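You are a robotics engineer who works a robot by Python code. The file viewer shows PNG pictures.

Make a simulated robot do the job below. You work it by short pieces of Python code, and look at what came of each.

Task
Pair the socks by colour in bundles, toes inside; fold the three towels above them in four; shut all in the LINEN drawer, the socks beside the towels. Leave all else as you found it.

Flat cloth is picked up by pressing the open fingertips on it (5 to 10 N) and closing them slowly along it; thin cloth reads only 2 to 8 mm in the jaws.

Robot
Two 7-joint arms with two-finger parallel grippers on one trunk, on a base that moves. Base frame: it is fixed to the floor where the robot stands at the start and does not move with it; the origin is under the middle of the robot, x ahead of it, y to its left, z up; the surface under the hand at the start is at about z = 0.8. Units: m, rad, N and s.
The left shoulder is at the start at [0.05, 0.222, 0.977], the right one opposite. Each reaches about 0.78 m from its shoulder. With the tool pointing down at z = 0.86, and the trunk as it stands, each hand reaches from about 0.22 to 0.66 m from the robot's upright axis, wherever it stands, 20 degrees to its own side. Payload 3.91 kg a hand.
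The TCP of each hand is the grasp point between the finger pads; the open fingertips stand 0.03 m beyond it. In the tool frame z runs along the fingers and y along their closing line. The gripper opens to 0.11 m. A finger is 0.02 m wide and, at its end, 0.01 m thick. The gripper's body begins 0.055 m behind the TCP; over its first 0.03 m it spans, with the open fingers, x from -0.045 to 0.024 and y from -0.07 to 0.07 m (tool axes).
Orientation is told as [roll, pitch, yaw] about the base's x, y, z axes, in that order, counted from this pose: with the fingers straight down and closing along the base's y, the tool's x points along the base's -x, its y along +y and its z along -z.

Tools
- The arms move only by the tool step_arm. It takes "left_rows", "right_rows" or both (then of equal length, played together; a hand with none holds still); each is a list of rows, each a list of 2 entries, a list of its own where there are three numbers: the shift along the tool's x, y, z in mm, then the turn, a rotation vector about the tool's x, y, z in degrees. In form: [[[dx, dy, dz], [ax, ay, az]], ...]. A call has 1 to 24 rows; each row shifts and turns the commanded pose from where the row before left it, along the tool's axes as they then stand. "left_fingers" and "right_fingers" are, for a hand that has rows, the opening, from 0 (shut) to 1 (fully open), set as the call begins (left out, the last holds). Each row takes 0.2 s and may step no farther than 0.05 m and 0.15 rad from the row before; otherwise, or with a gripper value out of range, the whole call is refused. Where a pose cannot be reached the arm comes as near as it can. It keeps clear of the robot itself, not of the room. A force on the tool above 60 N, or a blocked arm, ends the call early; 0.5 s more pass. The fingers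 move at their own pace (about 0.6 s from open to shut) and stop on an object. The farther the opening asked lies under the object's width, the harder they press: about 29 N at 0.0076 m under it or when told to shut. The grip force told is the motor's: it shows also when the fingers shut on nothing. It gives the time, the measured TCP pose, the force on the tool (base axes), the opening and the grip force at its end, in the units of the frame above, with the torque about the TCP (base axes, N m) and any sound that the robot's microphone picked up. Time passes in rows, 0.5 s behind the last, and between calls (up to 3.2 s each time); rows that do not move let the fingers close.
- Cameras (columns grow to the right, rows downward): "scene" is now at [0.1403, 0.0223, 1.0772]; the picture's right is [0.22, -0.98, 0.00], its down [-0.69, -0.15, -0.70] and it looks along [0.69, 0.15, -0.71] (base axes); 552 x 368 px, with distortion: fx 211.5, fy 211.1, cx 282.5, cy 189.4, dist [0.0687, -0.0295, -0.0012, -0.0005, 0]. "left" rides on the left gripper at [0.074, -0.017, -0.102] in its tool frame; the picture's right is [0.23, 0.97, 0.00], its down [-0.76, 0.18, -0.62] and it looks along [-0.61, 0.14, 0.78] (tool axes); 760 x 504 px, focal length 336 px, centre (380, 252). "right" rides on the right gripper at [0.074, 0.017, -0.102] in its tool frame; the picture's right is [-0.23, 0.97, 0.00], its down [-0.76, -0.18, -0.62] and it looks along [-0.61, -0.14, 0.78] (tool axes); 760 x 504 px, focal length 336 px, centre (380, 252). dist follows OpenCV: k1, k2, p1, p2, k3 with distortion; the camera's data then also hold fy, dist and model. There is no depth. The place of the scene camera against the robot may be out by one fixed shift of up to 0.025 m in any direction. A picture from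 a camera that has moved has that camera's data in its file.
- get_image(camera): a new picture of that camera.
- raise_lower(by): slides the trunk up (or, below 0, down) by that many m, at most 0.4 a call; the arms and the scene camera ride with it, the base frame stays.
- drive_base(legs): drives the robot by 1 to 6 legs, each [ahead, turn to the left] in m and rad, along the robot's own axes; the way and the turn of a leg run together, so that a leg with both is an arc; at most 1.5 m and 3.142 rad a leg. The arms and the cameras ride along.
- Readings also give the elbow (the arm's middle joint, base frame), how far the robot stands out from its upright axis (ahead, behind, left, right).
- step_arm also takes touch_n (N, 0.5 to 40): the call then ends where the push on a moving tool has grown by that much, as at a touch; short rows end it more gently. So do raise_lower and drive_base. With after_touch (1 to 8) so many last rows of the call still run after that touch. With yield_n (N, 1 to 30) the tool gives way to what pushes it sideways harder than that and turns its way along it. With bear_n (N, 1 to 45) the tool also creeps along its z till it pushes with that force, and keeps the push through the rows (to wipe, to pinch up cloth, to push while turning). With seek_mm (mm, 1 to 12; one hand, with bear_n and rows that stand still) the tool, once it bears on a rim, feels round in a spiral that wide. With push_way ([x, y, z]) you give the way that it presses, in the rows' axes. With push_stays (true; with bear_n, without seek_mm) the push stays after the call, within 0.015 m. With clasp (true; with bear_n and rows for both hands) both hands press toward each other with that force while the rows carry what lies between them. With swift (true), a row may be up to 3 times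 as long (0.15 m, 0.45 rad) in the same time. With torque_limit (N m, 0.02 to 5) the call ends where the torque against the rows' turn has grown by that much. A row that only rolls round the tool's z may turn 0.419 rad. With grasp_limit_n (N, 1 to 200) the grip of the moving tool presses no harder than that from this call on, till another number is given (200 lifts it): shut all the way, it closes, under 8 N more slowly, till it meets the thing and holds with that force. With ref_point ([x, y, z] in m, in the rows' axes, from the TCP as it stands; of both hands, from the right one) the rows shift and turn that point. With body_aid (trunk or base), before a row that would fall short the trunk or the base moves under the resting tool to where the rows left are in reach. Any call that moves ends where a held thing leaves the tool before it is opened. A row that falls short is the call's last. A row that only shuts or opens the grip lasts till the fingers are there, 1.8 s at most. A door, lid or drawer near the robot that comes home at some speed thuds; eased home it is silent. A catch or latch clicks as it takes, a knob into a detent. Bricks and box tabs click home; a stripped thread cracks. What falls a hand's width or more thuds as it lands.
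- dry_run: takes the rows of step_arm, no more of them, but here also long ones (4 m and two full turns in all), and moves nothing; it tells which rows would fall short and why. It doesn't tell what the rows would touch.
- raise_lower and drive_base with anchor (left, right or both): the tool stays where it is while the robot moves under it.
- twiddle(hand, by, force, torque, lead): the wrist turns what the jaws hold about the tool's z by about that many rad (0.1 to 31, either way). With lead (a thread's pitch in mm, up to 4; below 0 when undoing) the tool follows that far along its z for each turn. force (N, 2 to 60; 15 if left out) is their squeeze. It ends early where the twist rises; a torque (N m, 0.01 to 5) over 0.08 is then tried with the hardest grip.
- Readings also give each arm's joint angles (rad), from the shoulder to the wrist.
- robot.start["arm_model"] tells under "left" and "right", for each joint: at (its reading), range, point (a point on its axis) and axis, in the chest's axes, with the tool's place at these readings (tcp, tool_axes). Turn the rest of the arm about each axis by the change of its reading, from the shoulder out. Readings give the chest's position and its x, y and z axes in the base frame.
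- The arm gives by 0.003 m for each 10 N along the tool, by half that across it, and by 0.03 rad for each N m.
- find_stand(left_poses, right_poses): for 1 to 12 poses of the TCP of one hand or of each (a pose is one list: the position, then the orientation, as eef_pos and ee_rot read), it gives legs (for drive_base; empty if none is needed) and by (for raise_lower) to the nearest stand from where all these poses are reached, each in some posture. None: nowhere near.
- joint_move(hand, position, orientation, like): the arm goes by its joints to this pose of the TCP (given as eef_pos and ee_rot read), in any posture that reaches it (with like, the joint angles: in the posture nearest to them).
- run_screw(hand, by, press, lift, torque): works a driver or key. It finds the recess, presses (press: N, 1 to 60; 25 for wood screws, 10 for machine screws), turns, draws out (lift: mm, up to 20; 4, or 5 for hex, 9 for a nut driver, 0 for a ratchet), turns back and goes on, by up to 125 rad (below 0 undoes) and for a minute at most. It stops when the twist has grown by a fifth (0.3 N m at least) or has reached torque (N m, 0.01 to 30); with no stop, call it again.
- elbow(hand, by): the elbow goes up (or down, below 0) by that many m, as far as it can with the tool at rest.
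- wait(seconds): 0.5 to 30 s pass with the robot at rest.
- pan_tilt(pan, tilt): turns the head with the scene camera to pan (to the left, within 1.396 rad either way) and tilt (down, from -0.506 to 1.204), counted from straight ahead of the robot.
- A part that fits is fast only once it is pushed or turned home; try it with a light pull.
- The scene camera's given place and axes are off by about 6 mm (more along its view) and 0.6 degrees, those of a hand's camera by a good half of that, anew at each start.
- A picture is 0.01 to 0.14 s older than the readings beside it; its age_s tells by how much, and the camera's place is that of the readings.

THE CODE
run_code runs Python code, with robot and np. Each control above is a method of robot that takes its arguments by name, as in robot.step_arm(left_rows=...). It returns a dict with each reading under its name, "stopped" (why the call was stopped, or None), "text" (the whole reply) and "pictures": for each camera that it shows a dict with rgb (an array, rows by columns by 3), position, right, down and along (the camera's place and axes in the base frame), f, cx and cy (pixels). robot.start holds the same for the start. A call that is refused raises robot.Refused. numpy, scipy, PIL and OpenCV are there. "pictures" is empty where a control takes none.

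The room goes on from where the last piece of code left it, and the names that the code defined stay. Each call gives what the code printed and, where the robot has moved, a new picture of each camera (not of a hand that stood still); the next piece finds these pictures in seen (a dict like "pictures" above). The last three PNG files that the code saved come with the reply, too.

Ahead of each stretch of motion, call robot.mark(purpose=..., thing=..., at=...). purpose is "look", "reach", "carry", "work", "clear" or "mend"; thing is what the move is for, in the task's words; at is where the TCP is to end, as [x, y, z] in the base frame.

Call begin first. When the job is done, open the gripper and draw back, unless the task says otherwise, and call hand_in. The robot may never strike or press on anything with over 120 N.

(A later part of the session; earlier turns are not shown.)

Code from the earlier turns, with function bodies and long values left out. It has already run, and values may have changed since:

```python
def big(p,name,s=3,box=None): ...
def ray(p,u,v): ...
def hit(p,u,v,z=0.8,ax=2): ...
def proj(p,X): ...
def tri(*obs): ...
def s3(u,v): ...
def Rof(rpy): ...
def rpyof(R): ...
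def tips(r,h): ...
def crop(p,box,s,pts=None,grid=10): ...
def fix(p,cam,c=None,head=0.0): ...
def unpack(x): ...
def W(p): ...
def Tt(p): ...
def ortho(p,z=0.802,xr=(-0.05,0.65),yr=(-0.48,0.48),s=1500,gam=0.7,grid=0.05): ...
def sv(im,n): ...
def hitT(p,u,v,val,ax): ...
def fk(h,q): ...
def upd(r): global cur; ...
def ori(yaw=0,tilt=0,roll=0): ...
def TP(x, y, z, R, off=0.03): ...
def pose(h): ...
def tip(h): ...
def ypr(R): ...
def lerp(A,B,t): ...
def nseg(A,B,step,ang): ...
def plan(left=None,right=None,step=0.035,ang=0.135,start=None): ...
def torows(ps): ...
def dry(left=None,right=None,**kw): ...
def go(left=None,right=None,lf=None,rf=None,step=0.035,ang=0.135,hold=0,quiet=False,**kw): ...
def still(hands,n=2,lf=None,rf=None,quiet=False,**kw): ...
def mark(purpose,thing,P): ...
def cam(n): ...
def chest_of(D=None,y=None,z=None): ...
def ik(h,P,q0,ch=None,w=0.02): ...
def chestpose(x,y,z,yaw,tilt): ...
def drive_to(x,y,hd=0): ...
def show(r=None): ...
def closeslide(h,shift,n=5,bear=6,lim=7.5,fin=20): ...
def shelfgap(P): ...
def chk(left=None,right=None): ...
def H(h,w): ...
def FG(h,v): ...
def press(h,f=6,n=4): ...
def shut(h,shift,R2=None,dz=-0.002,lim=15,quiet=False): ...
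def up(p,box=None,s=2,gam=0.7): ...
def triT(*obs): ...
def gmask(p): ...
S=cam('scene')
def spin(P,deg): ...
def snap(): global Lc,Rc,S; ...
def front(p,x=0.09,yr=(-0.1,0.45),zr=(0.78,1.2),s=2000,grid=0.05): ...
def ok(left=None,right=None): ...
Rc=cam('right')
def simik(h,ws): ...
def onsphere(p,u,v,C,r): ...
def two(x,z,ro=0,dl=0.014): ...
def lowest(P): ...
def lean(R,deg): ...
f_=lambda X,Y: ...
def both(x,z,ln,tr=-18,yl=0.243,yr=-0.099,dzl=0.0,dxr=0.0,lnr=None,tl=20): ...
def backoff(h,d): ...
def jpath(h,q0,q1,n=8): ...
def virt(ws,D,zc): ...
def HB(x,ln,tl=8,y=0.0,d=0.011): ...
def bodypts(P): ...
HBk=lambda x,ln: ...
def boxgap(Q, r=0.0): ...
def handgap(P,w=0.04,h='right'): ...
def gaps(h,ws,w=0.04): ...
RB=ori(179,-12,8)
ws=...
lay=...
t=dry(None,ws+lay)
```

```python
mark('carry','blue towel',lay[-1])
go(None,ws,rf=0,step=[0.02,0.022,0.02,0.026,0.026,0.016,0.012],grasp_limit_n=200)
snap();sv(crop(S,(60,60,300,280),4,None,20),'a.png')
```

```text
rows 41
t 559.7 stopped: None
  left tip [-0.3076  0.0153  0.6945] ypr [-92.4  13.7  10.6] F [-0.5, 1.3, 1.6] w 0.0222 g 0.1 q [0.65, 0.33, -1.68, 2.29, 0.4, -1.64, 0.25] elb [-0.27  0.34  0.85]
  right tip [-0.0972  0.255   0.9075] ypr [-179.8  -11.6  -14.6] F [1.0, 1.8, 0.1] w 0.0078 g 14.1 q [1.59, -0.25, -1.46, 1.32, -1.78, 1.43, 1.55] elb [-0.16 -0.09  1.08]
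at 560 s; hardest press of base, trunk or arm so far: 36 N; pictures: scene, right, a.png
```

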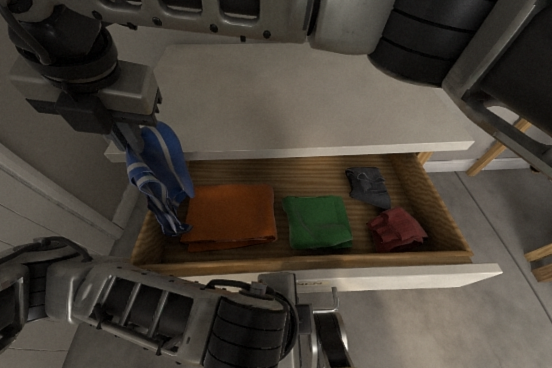

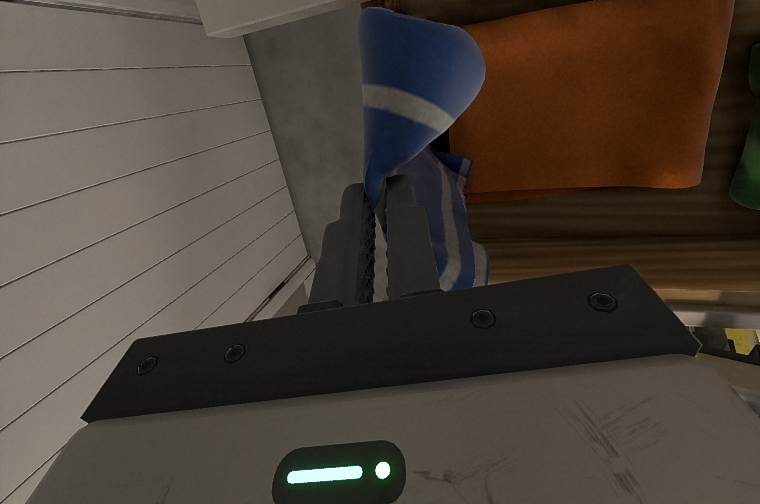

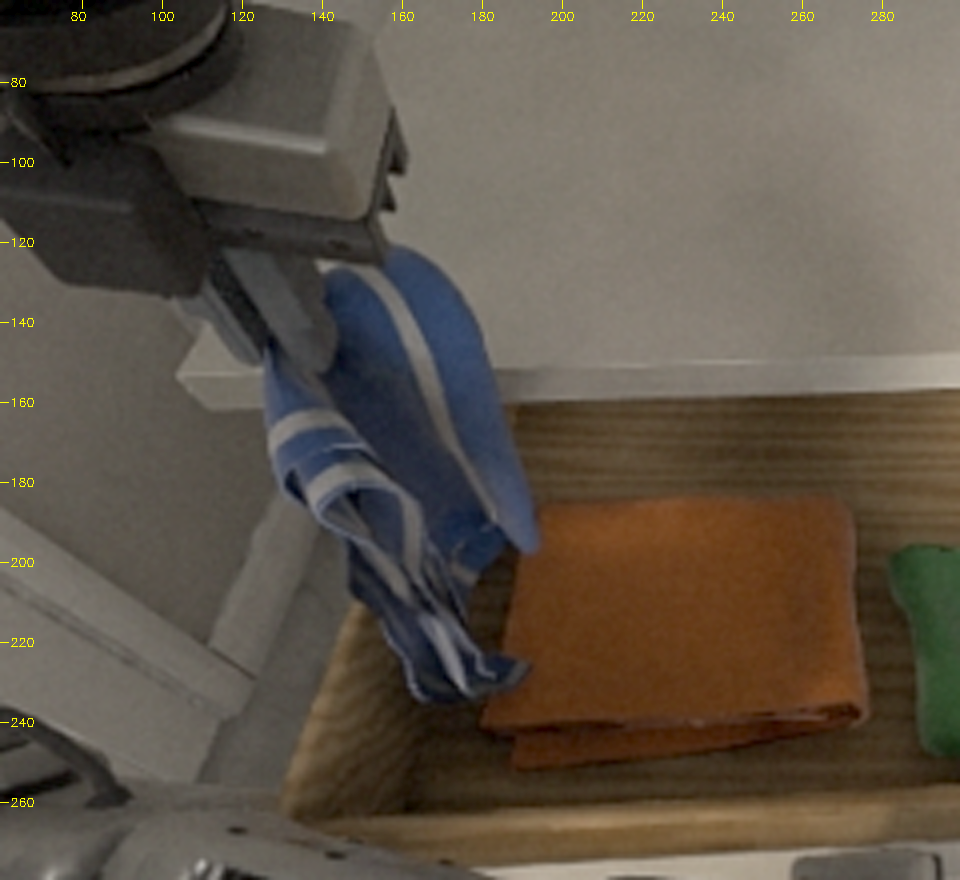

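```python
upd(robot.wait(seconds=1.5))
snap();sv(crop(S,(110,110,230,260),8,None,10),'a.png');sv(crop(Rc,(340,0,540,300),4,None,20),'b.png')
```

```text
at 563 s; hardest press of base, trunk or arm so far: 36 N; pictures: scene, a.png, b.png
```

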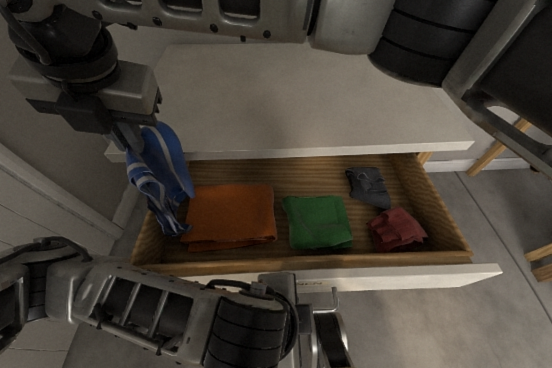

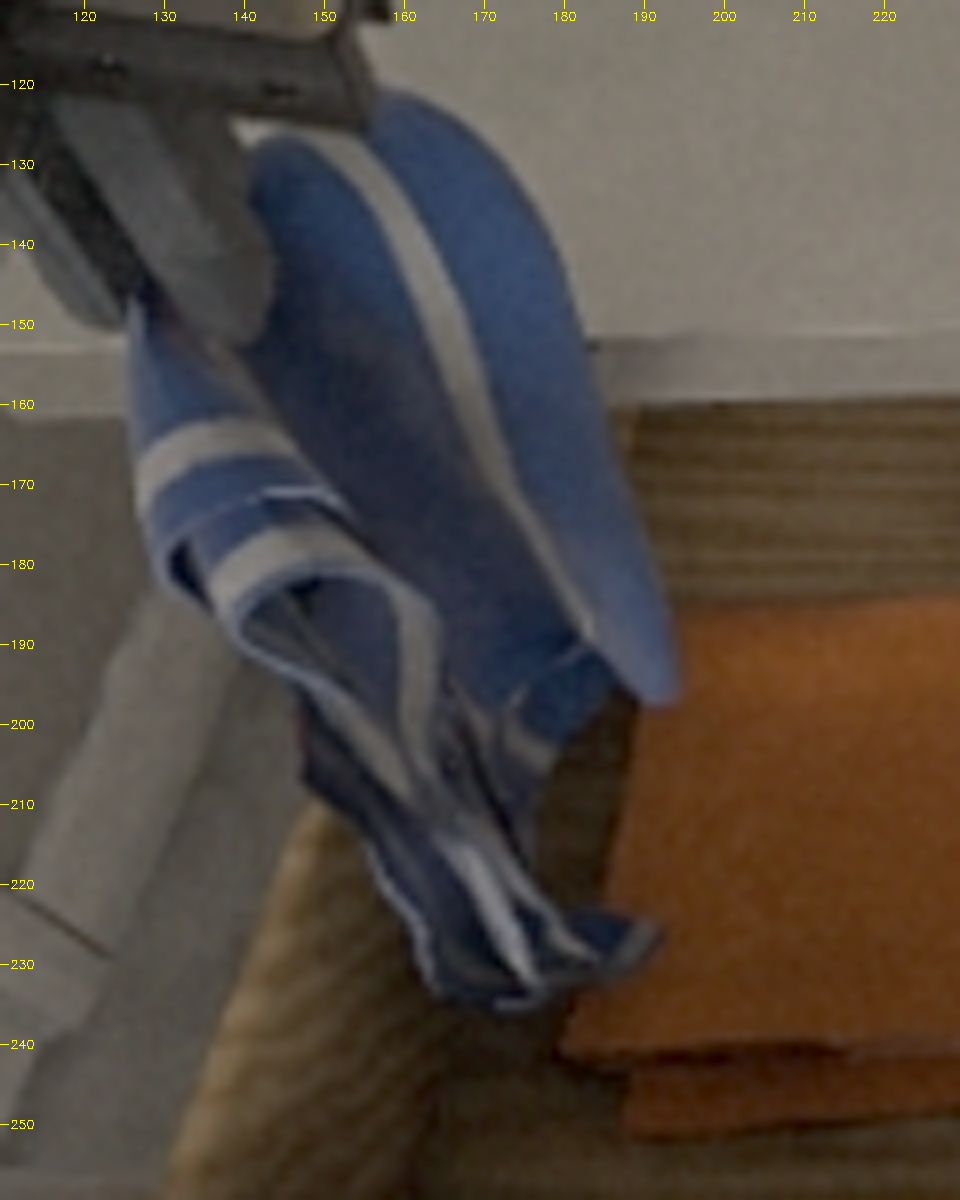

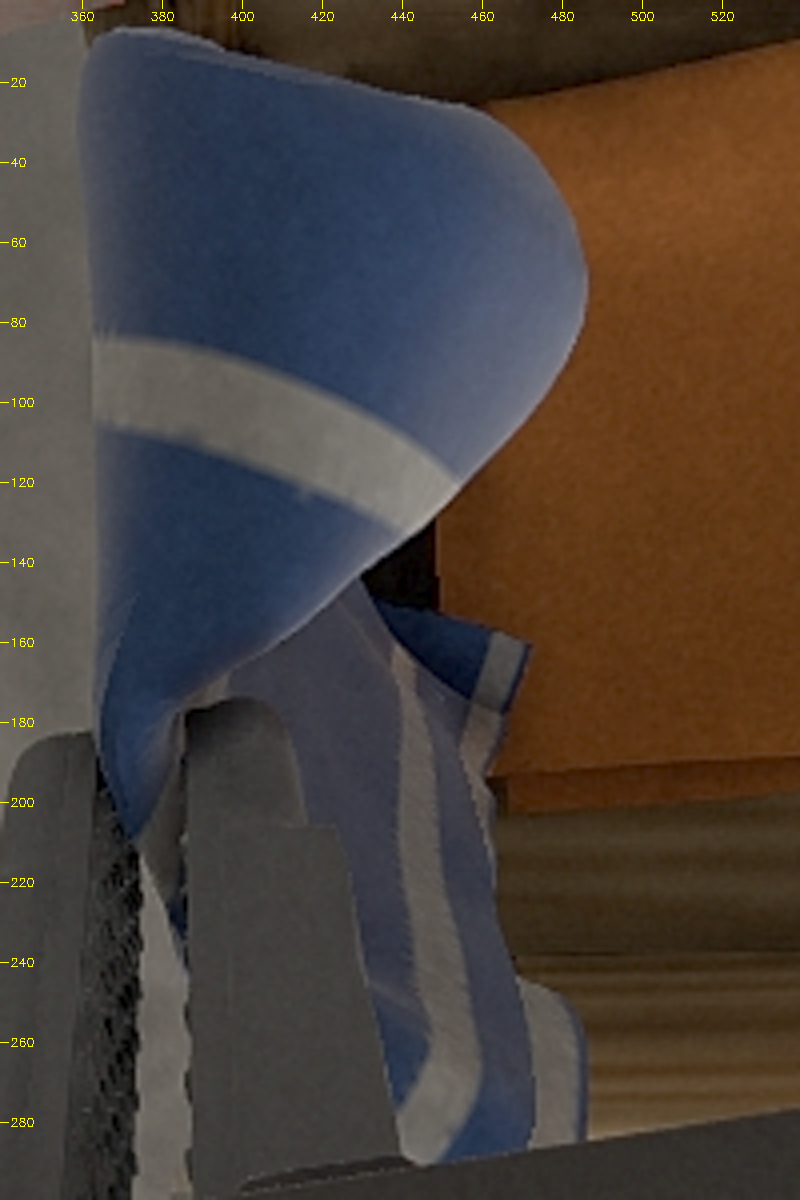

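```python
print(triT((S,191,226),(Rc,471,161)))
turn=[TP(-0.102,0.185,0.93,ori(195,-12,-8)),TP(-0.105,0.15,0.94,ori(270,-12,0)),TP(-0.102,0.18,0.935,ori(345,-12,8)),TP(-0.098,0.245,0.92,ori(360,-12,15))]
lay=[TP(-0.098,0.245,0.895,ori(360,-12,15)),TP(-0.098,0.165,0.81,ori(360,-12,22)),TP(-0.098,0.08,0.728,ori(360,-12,32))]
for k in(2,4):simik('right',turn[:k])
simik('right',turn+lay);t=dry(None,turn+lay);print(gaps('right',turn+lay,0.01))
```

```text
(array([-0.1348,  0.2303,  0.7033]), [array([-0.2,  0.1]), array([ 0.4, -0.3])])
right q [ 1.61  0.05 -1.36  1.54 -1.52  1.57 -0.06] maxerr 0.0 elb [-0.14 -0.18  1.09] wrist [-0.11  0.1   1.16] wrist zmin 1.123
right q [ 1.54 -0.3  -1.31  0.96 -1.47  1.58 -1.84] maxerr 0.0001 elb [-0.16 -0.07  1.07] wrist [-0.05  0.19  1.13] wrist zmin 1.123
right q [ 1.03  0.43 -1.39  1.58 -1.61  1.11 -2.08] maxerr 0.0001 elb [-0.2  -0.29  0.94] wrist [-0.06 -0.04  0.91] wrist zmin 0.911
DRY every row is in reach
[np.float64(0.139), np.float64(0.158), np.float64(0.161), np.float64(0.145), np.float64(0.126), np.float64(0.067), np.float64(0.036)]
at 563 s; hardest press of base, trunk or arm so far: 36 N; pictures: scene
```

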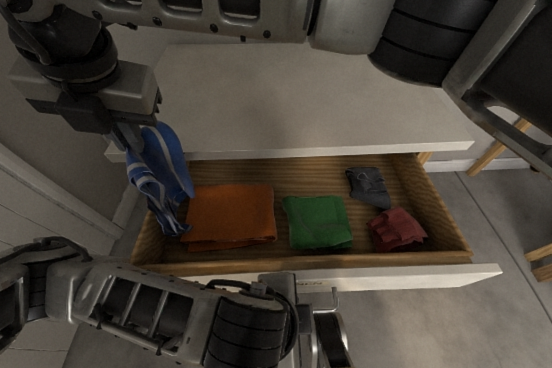

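```python
turn=[TP(-0.099,0.235,0.945,ori(182,-12,-13)),TP(-0.102,0.19,0.955,ori(215,-12,-5)),TP(-0.105,0.17,0.955,ori(270,-12,0)),TP(-0.102,0.19,0.955,ori(335,-12,8)),TP(-0.098,0.238,0.935,ori(360,-12,15))]
t=dry(None,turn);assert 'every row' in t
mark('mend','blue towel',turn[-1])
go(None,turn,step=0.014,ang=0.125,quiet=True)
upd(robot.wait(seconds=1.0));show()
snap();sv(crop(S,(110,90,250,260),7,None,10),'a.png');sv(up(Rc,(240,0,560,300),3,0.6),'b.png')
```

```text
DRY every row is in reach
t 570.7 stopped: None
  left tip [-0.3076  0.0153  0.6945] ypr [-92.4  13.7  10.6] F [-0.5, 1.4, 1.5] w 0.0222 g 0.2 q [0.65, 0.33, -1.68, 2.29, 0.4, -1.64, 0.25] elb [-0.27  0.34  0.85]
  right tip [-0.0981  0.2382  0.935 ] ypr [ -0.4 -12.2  15. ] F [2.1, 1.0, -0.9] w 0.0041 g 3.0 q [1.56, -0.28, -1.29, 0.98, -1.46, 1.61, -1.82] elb [-0.16 -0.08  1.08]
at 571 s; hardest press of base, trunk or arm so far: 36 N; pictures: scene, right, a.png, b.png
```

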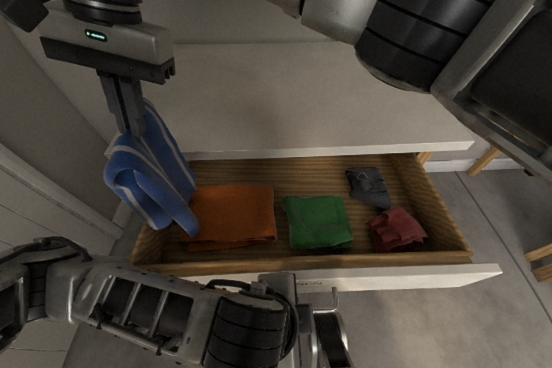

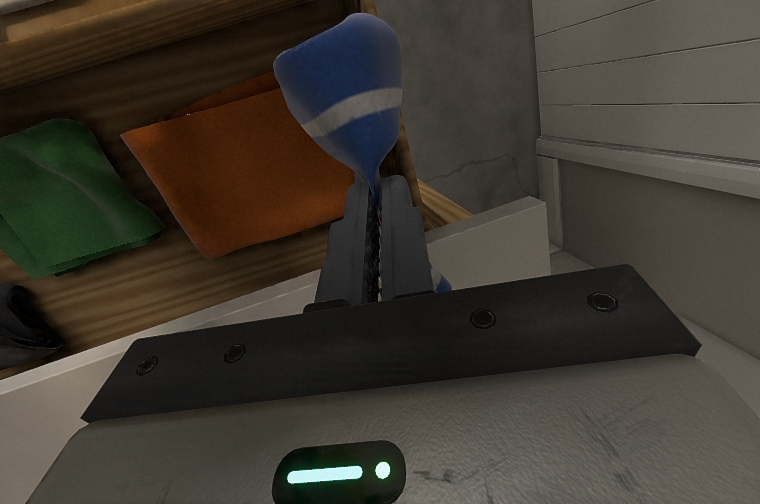

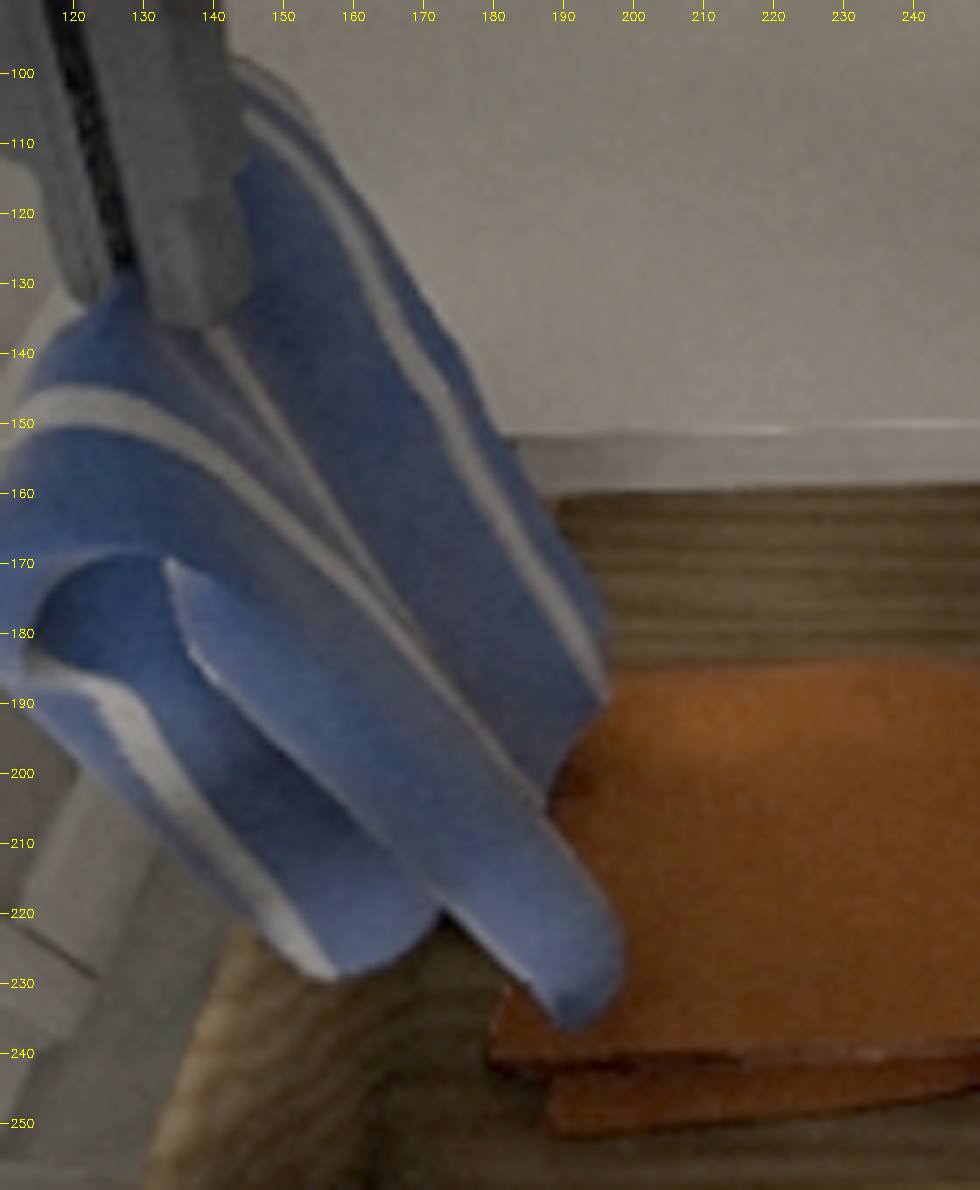

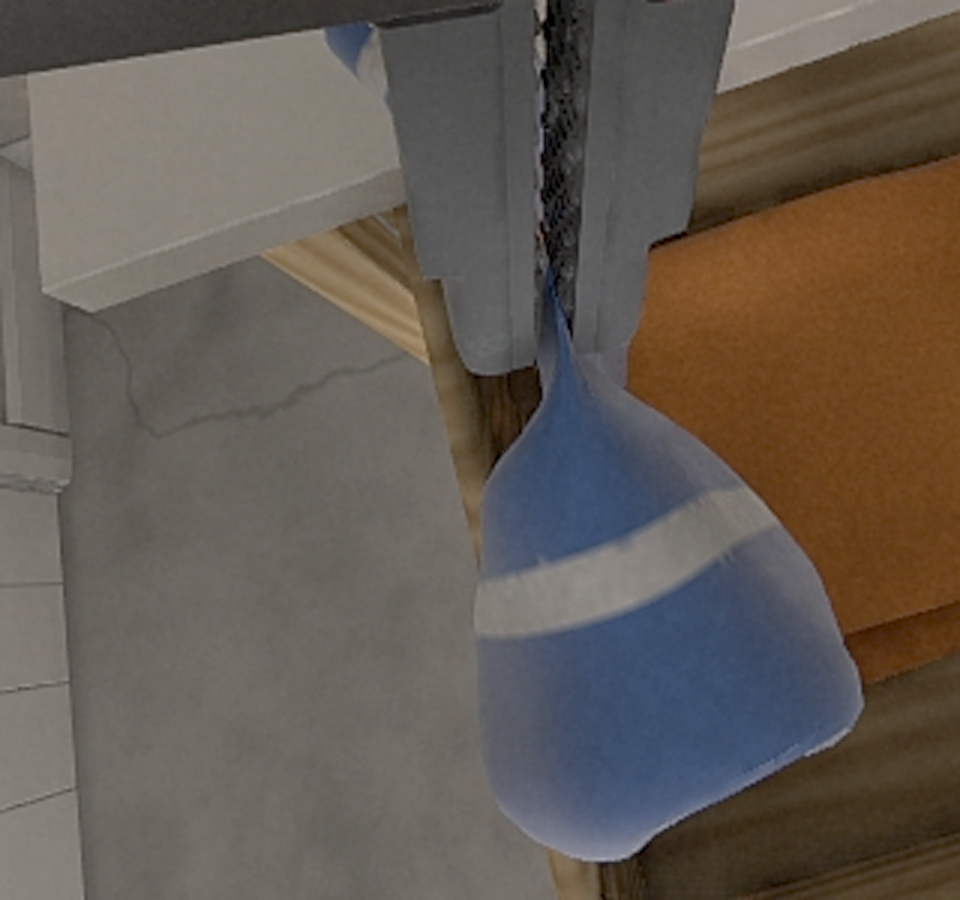

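```python
lay=[TP(-0.098,0.258,0.918,ori(360,-12,15)),TP(-0.098,0.238,0.897,ori(360,-12,16)),TP(-0.098,0.16,0.818,ori(360,-12,22))]
t=dry(None,lay);assert 'every row' in t
mark('carry','blue towel',TP(-0.098,0.07,0.728,ori(360,-12,32)))
go(None,lay,rf=0,step=[0.009,0.009,0.014],grasp_limit_n=200)
snap();sv(crop(S,(130,110,300,270),7,None,10),'a.png')
```

```text
DRY every row is in reach
rows 16
t 576.4 stopped: None
  left tip [-0.3077  0.0153  0.6945] ypr [-92.4  13.8  10.6] F [-0.6, 1.4, 1.7] w 0.0222 g 0.1 q [0.65, 0.33, -1.68, 2.29, 0.39, -1.64, 0.25] elb [-0.27  0.34  0.85]
  right tip [-0.098   0.1599  0.8185] ypr [  0.3 -12.   22. ] F [1.1, 1.7, 0.3] w 0.0041 g 3.4 q [1.27, 0.1, -1.38, 1.43, -1.59, 1.37, -1.84] elb [-0.16 -0.19  0.99]
at 577 s; hardest press of base, trunk or arm so far: 36 N; pictures: scene, right, a.png
```

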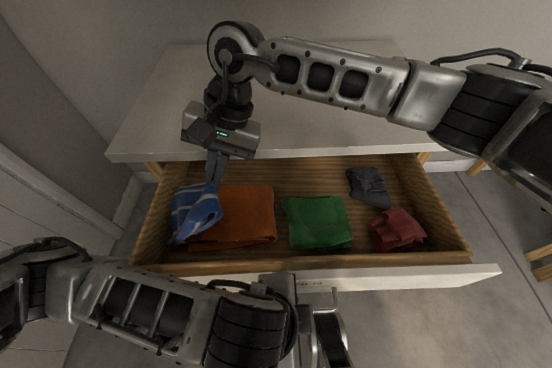

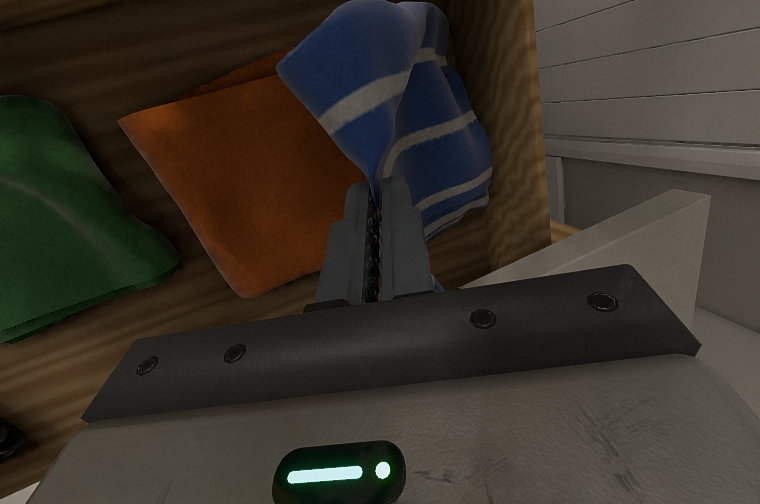

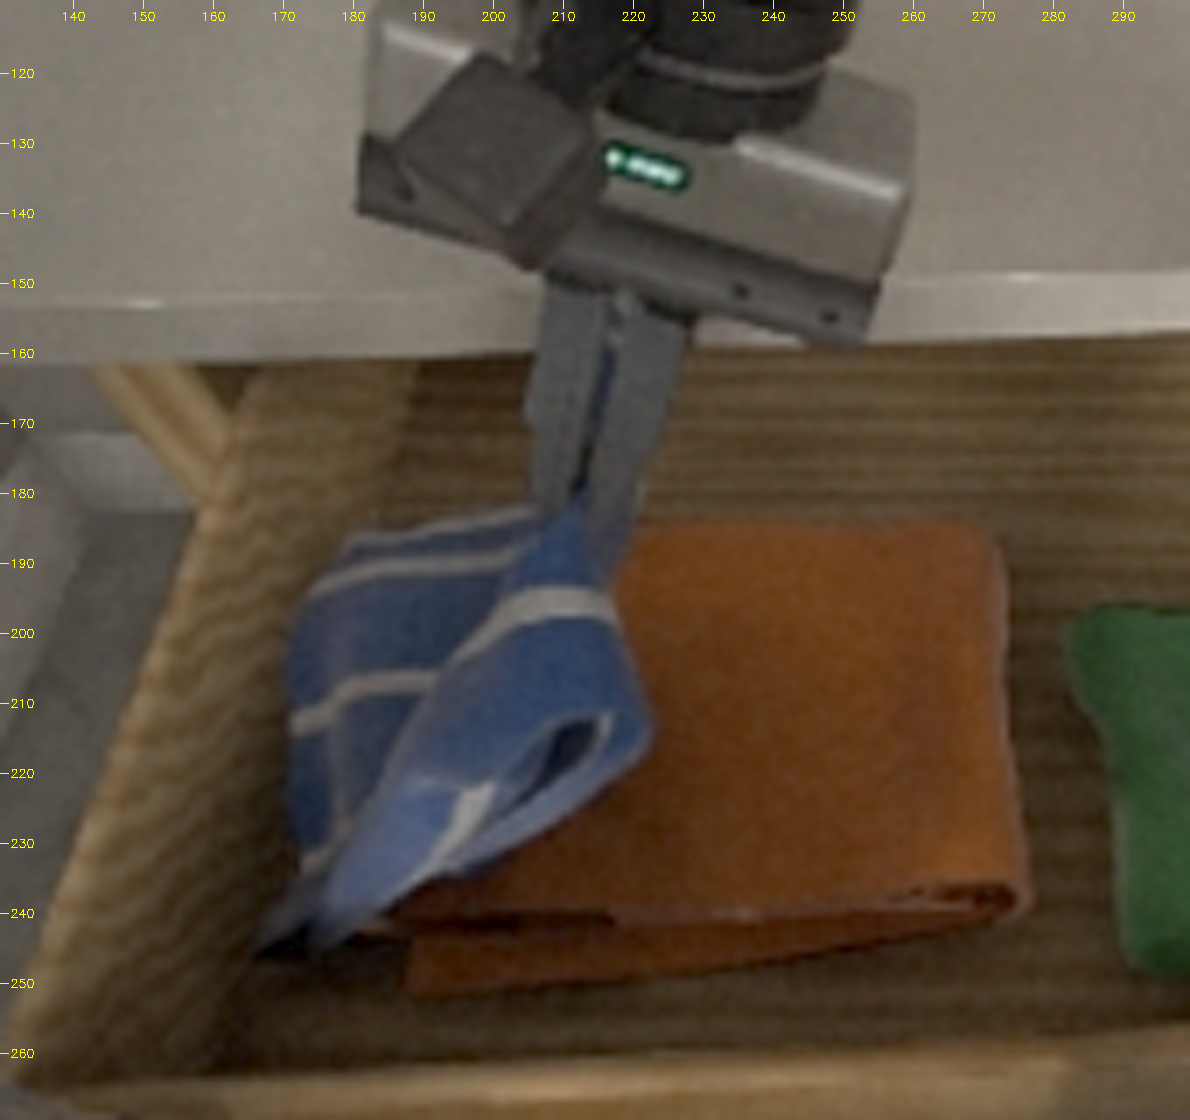

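```python
lay=[TP(-0.098,0.105,0.765,ori(360,-12,28)),TP(-0.098,0.062,0.730,ori(360,-12,33))]
t=dry(None,lay);assert 'every row' in t;print(gaps('right',lay,0.03))
go(None,lay,step=0.013)
snap();sv(crop(S,(150,130,320,270),7,None,10),'a.png');sv(up(Rc,(200,0,620,330),3,0.6),'b.png')
```

```text
DRY every row is in reach
[np.float64(0.044), np.float64(0.036)]
rows 12
t 579.6 stopped: None
  left tip [-0.3076  0.0153  0.6946] ypr [-92.4  13.7  10.6] F [-0.5, 1.5, 1.6] w 0.0222 g 0.0 q [0.65, 0.33, -1.68, 2.29, 0.39, -1.64, 0.25] elb [-0.27  0.34  0.85]
  right tip [-0.0974  0.0616  0.7298] ypr [ -0.3 -11.8  33.2] F [0.7, 1.7, 0.1] w 0.0041 g 3.6 q [1.0, 0.5, -1.35, 1.62, -1.6, 1.11, -2.11] elb [-0.21 -0.3   0.93]
at 580 s; hardest press of base, trunk or arm so far: 36 N; pictures: scene, right, a.png, b.png
```

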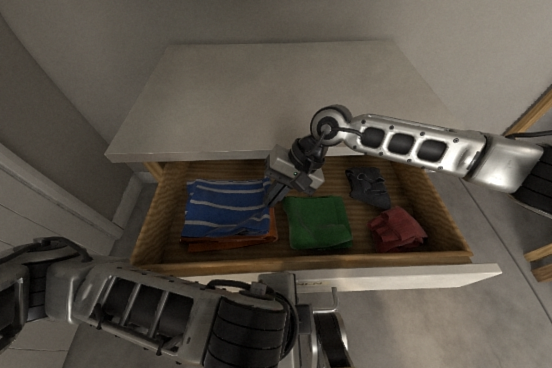

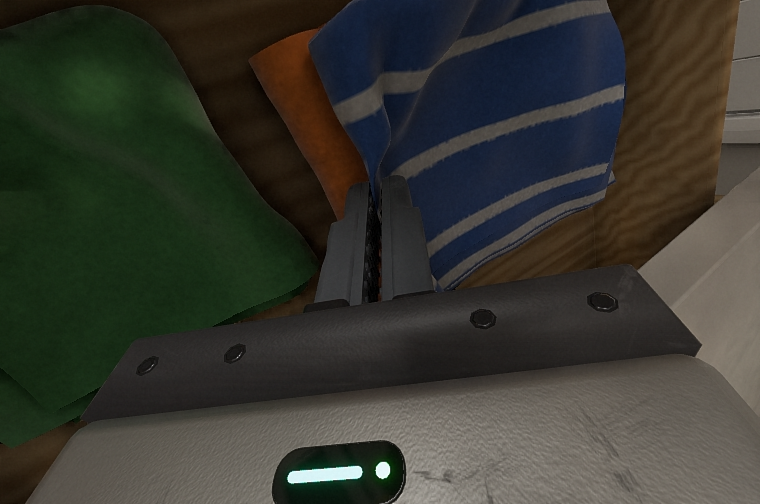

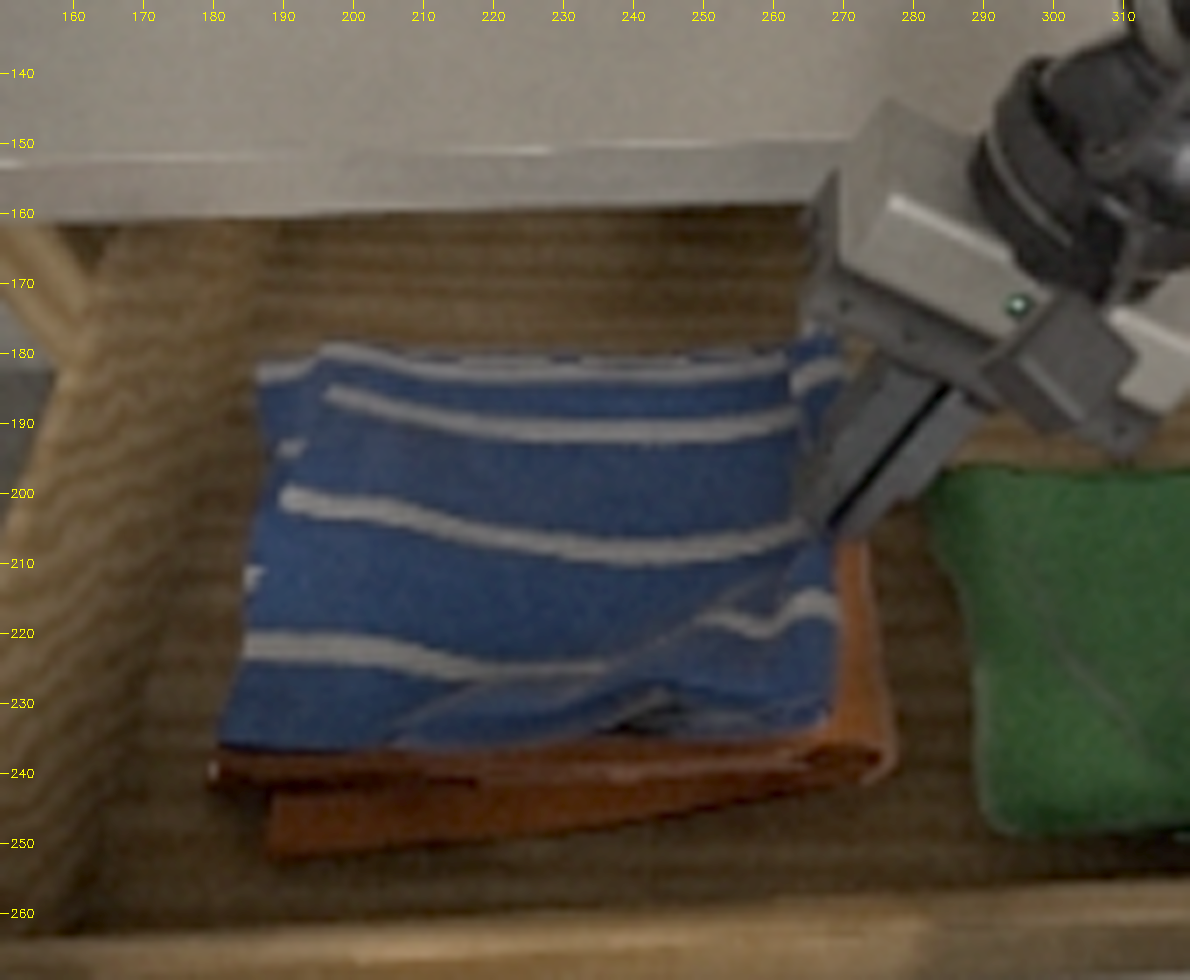

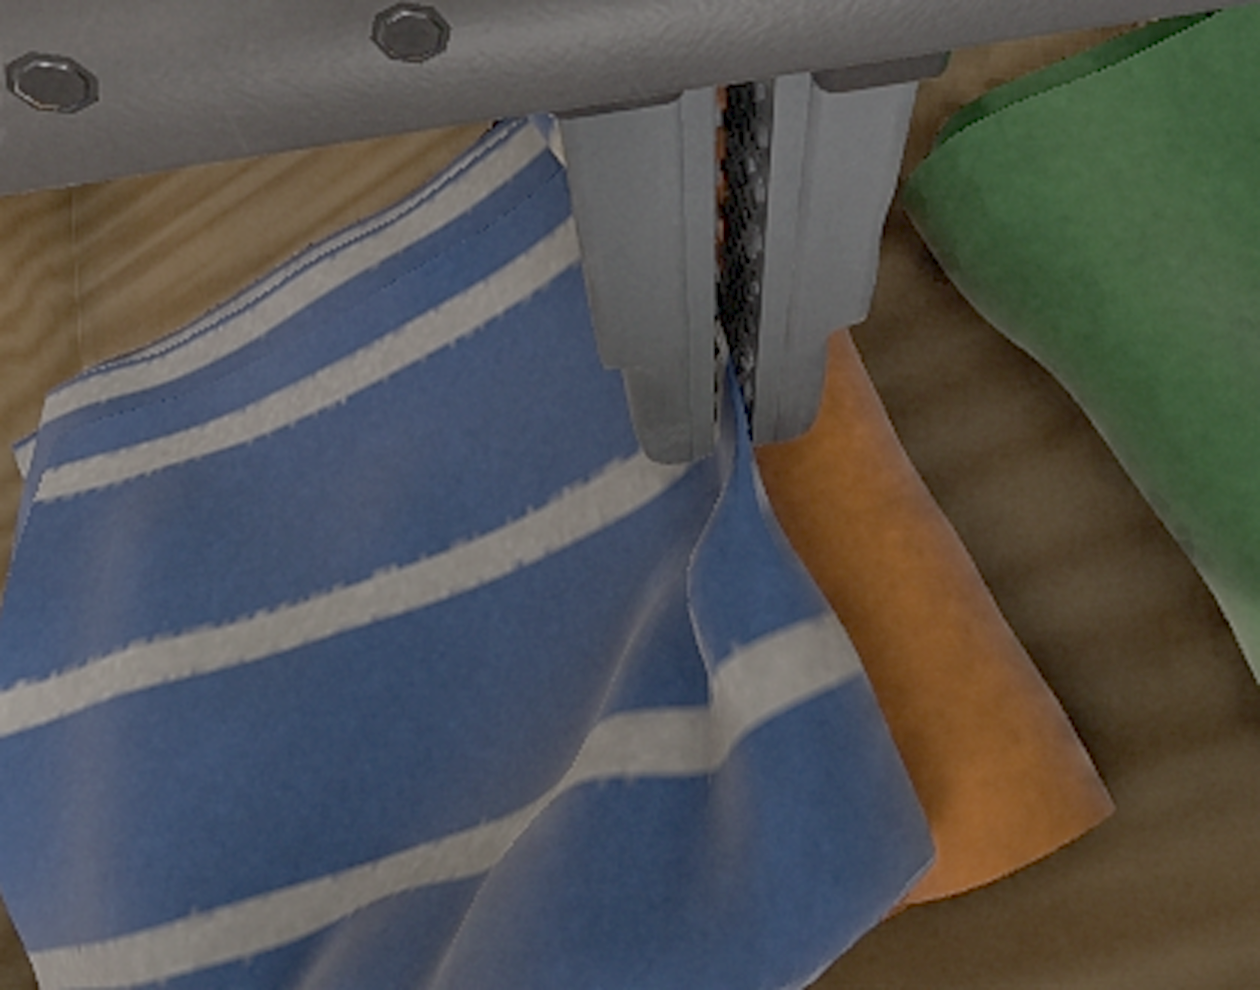

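```python
RE=ori(360,-12,33)
wo=[TP(-0.098,0.028,0.745,RE),TP(-0.10,0.0,0.80,ori(360,-8,28))]
t=dry(None,wo);assert 'every row' in t;print(gaps('right',wo,0.03))
mark('clear','blue towel',wo[-1])
still(['right'],2,rf=0.25,grasp_limit_n=200,quiet=True)
go(None,wo,step=[0.012,0.025])
snap();sv(crop(S,(150,150,450,270),4.5,None,10),'a.png');sv(up(Rc,(200,0,620,330),3,0.6),'b.png')
```

```text
DRY every row is in reach
[np.float64(0.036), np.float64(0.041)]
rows 7
t 582.3 stopped: None
  left tip [-0.3077  0.0153  0.6945] ypr [-92.4  13.7  10.6] F [-0.6, 1.5, 1.6] w 0.0222 g 0.2 q [0.65, 0.33, -1.68, 2.29, 0.39, -1.64, 0.25] elb [-0.27  0.34  0.85]
  right tip [-0.0995  0.0005  0.8005] ypr [ 0.  -7.9 28. ] F [1.9, 0.7, 0.6] w 0.027 g 0.0 q [1.13, 0.68, -1.3, 1.84, -1.56, 1.26, -2.04] elb [-0.22 -0.35  0.98]
at 582 s; hardest press of base, trunk or arm so far: 36 N; pictures: scene, right, a.png, b.png
```

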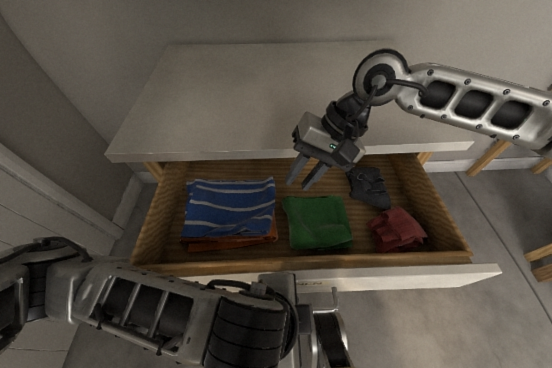

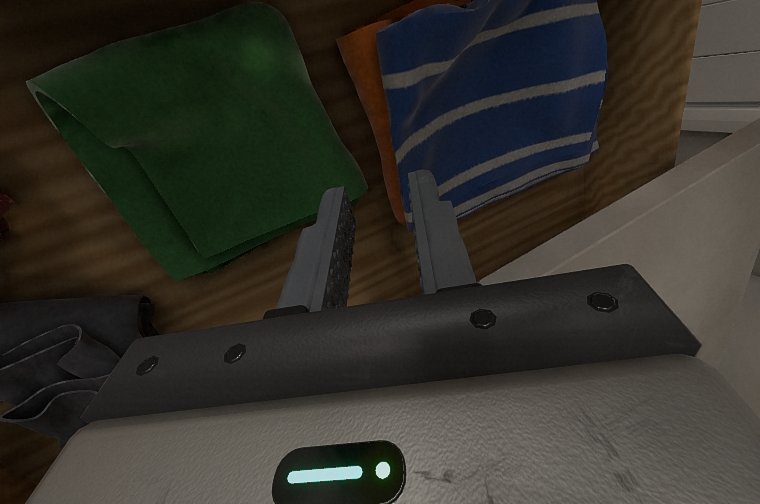

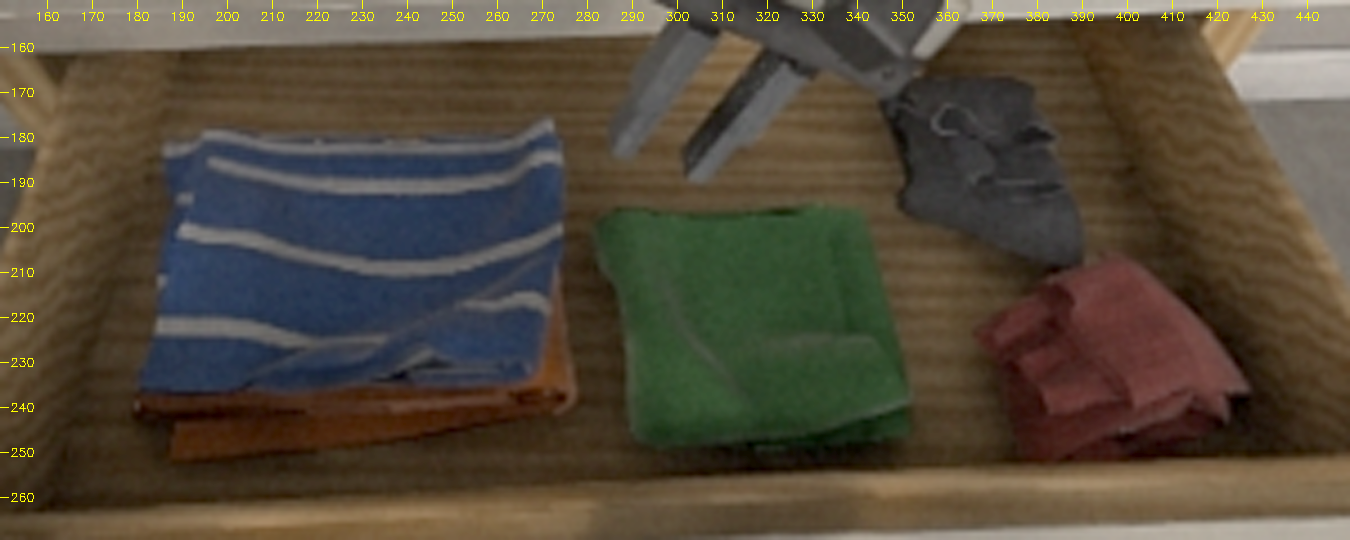

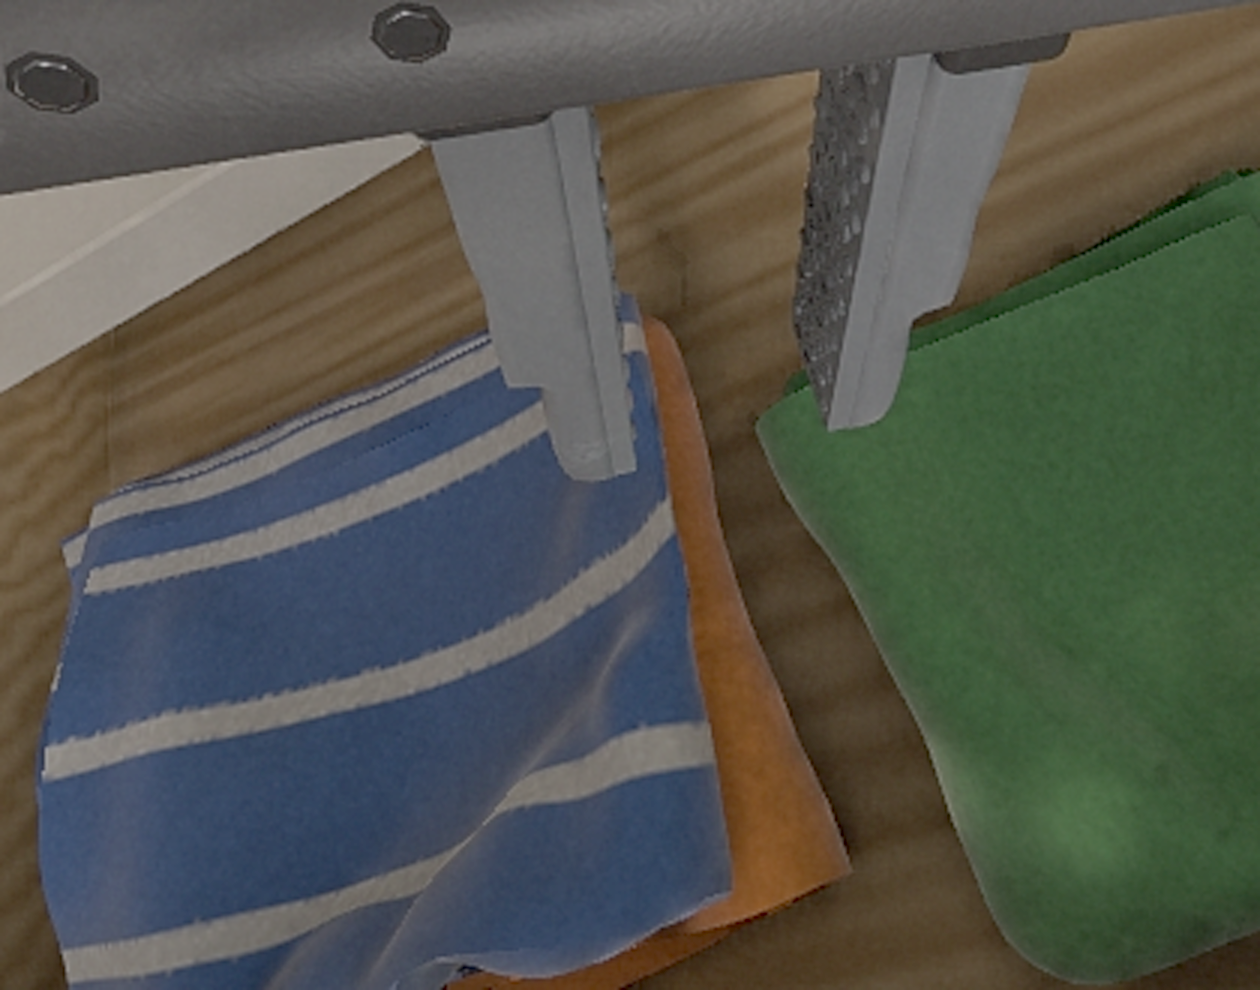

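```python
sv(crop(Rc,(340,0,640,250),4,None,10),'a.png');sv(crop(S,(172,170,292,260),11,None,5),'b.png');sv(crop(Rc,(0,0,380,440),2.6,None,20),'c.png')
for nm,a,b in(('blue spine near',(268,234),(376,32)),('blue ridge',(245,229),(473,10)),('blue stripe ridge',(253,217),(440,62)),('blue open near',(181,236),(597,-5)),('blue open far',(195,179.5),(589,160)),('orange spine near',(277,240),(336,39)),('green corner',(351,238),(27,82)),('green far spine',(282,200),(367,190))):
    print(nm,triT((S,*a),(Rc,*b)))
```

```text
blue spine near (array([-0.1655,  0.0599,  0.7127]), [array([-0.3, -0.3]), array([-1.3, -0.6])])
blue ridge (array([-0.1621,  0.1065,  0.7421]), [array([-1.2, -1.8]), array([-6.1, -4.4])])
blue stripe ridge (array([-0.1373,  0.0887,  0.7347]), [array([0.5, 0.7]), array([2.5, 1.6])])
blue open near (array([-0.1496,  0.2493,  0.7089]), [array([-1.7, -4.2]), array([-8.8, -8.7])])
blue open far (array([-0.0138,  0.2395,  0.7198]), [array([-0.1, -0.5]), array([-1., -1.])])
orange spine near (array([-0.17  ,  0.0418,  0.6892]), [array([-0.5, -0.4]), array([-2. , -0.9])])
green corner (array([-0.1873, -0.1107,  0.7245]), [array([-0., -0.]), array([-0.2,  0. ])])
green far spine (array([-0.0714,  0.0262,  0.6992]), [array([-0.3, -0.5]), array([-1.7, -1. ])])
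at 582 s; hardest press of base, trunk or arm so far: 36 N; pictures: a.png, b.png, c.png
```

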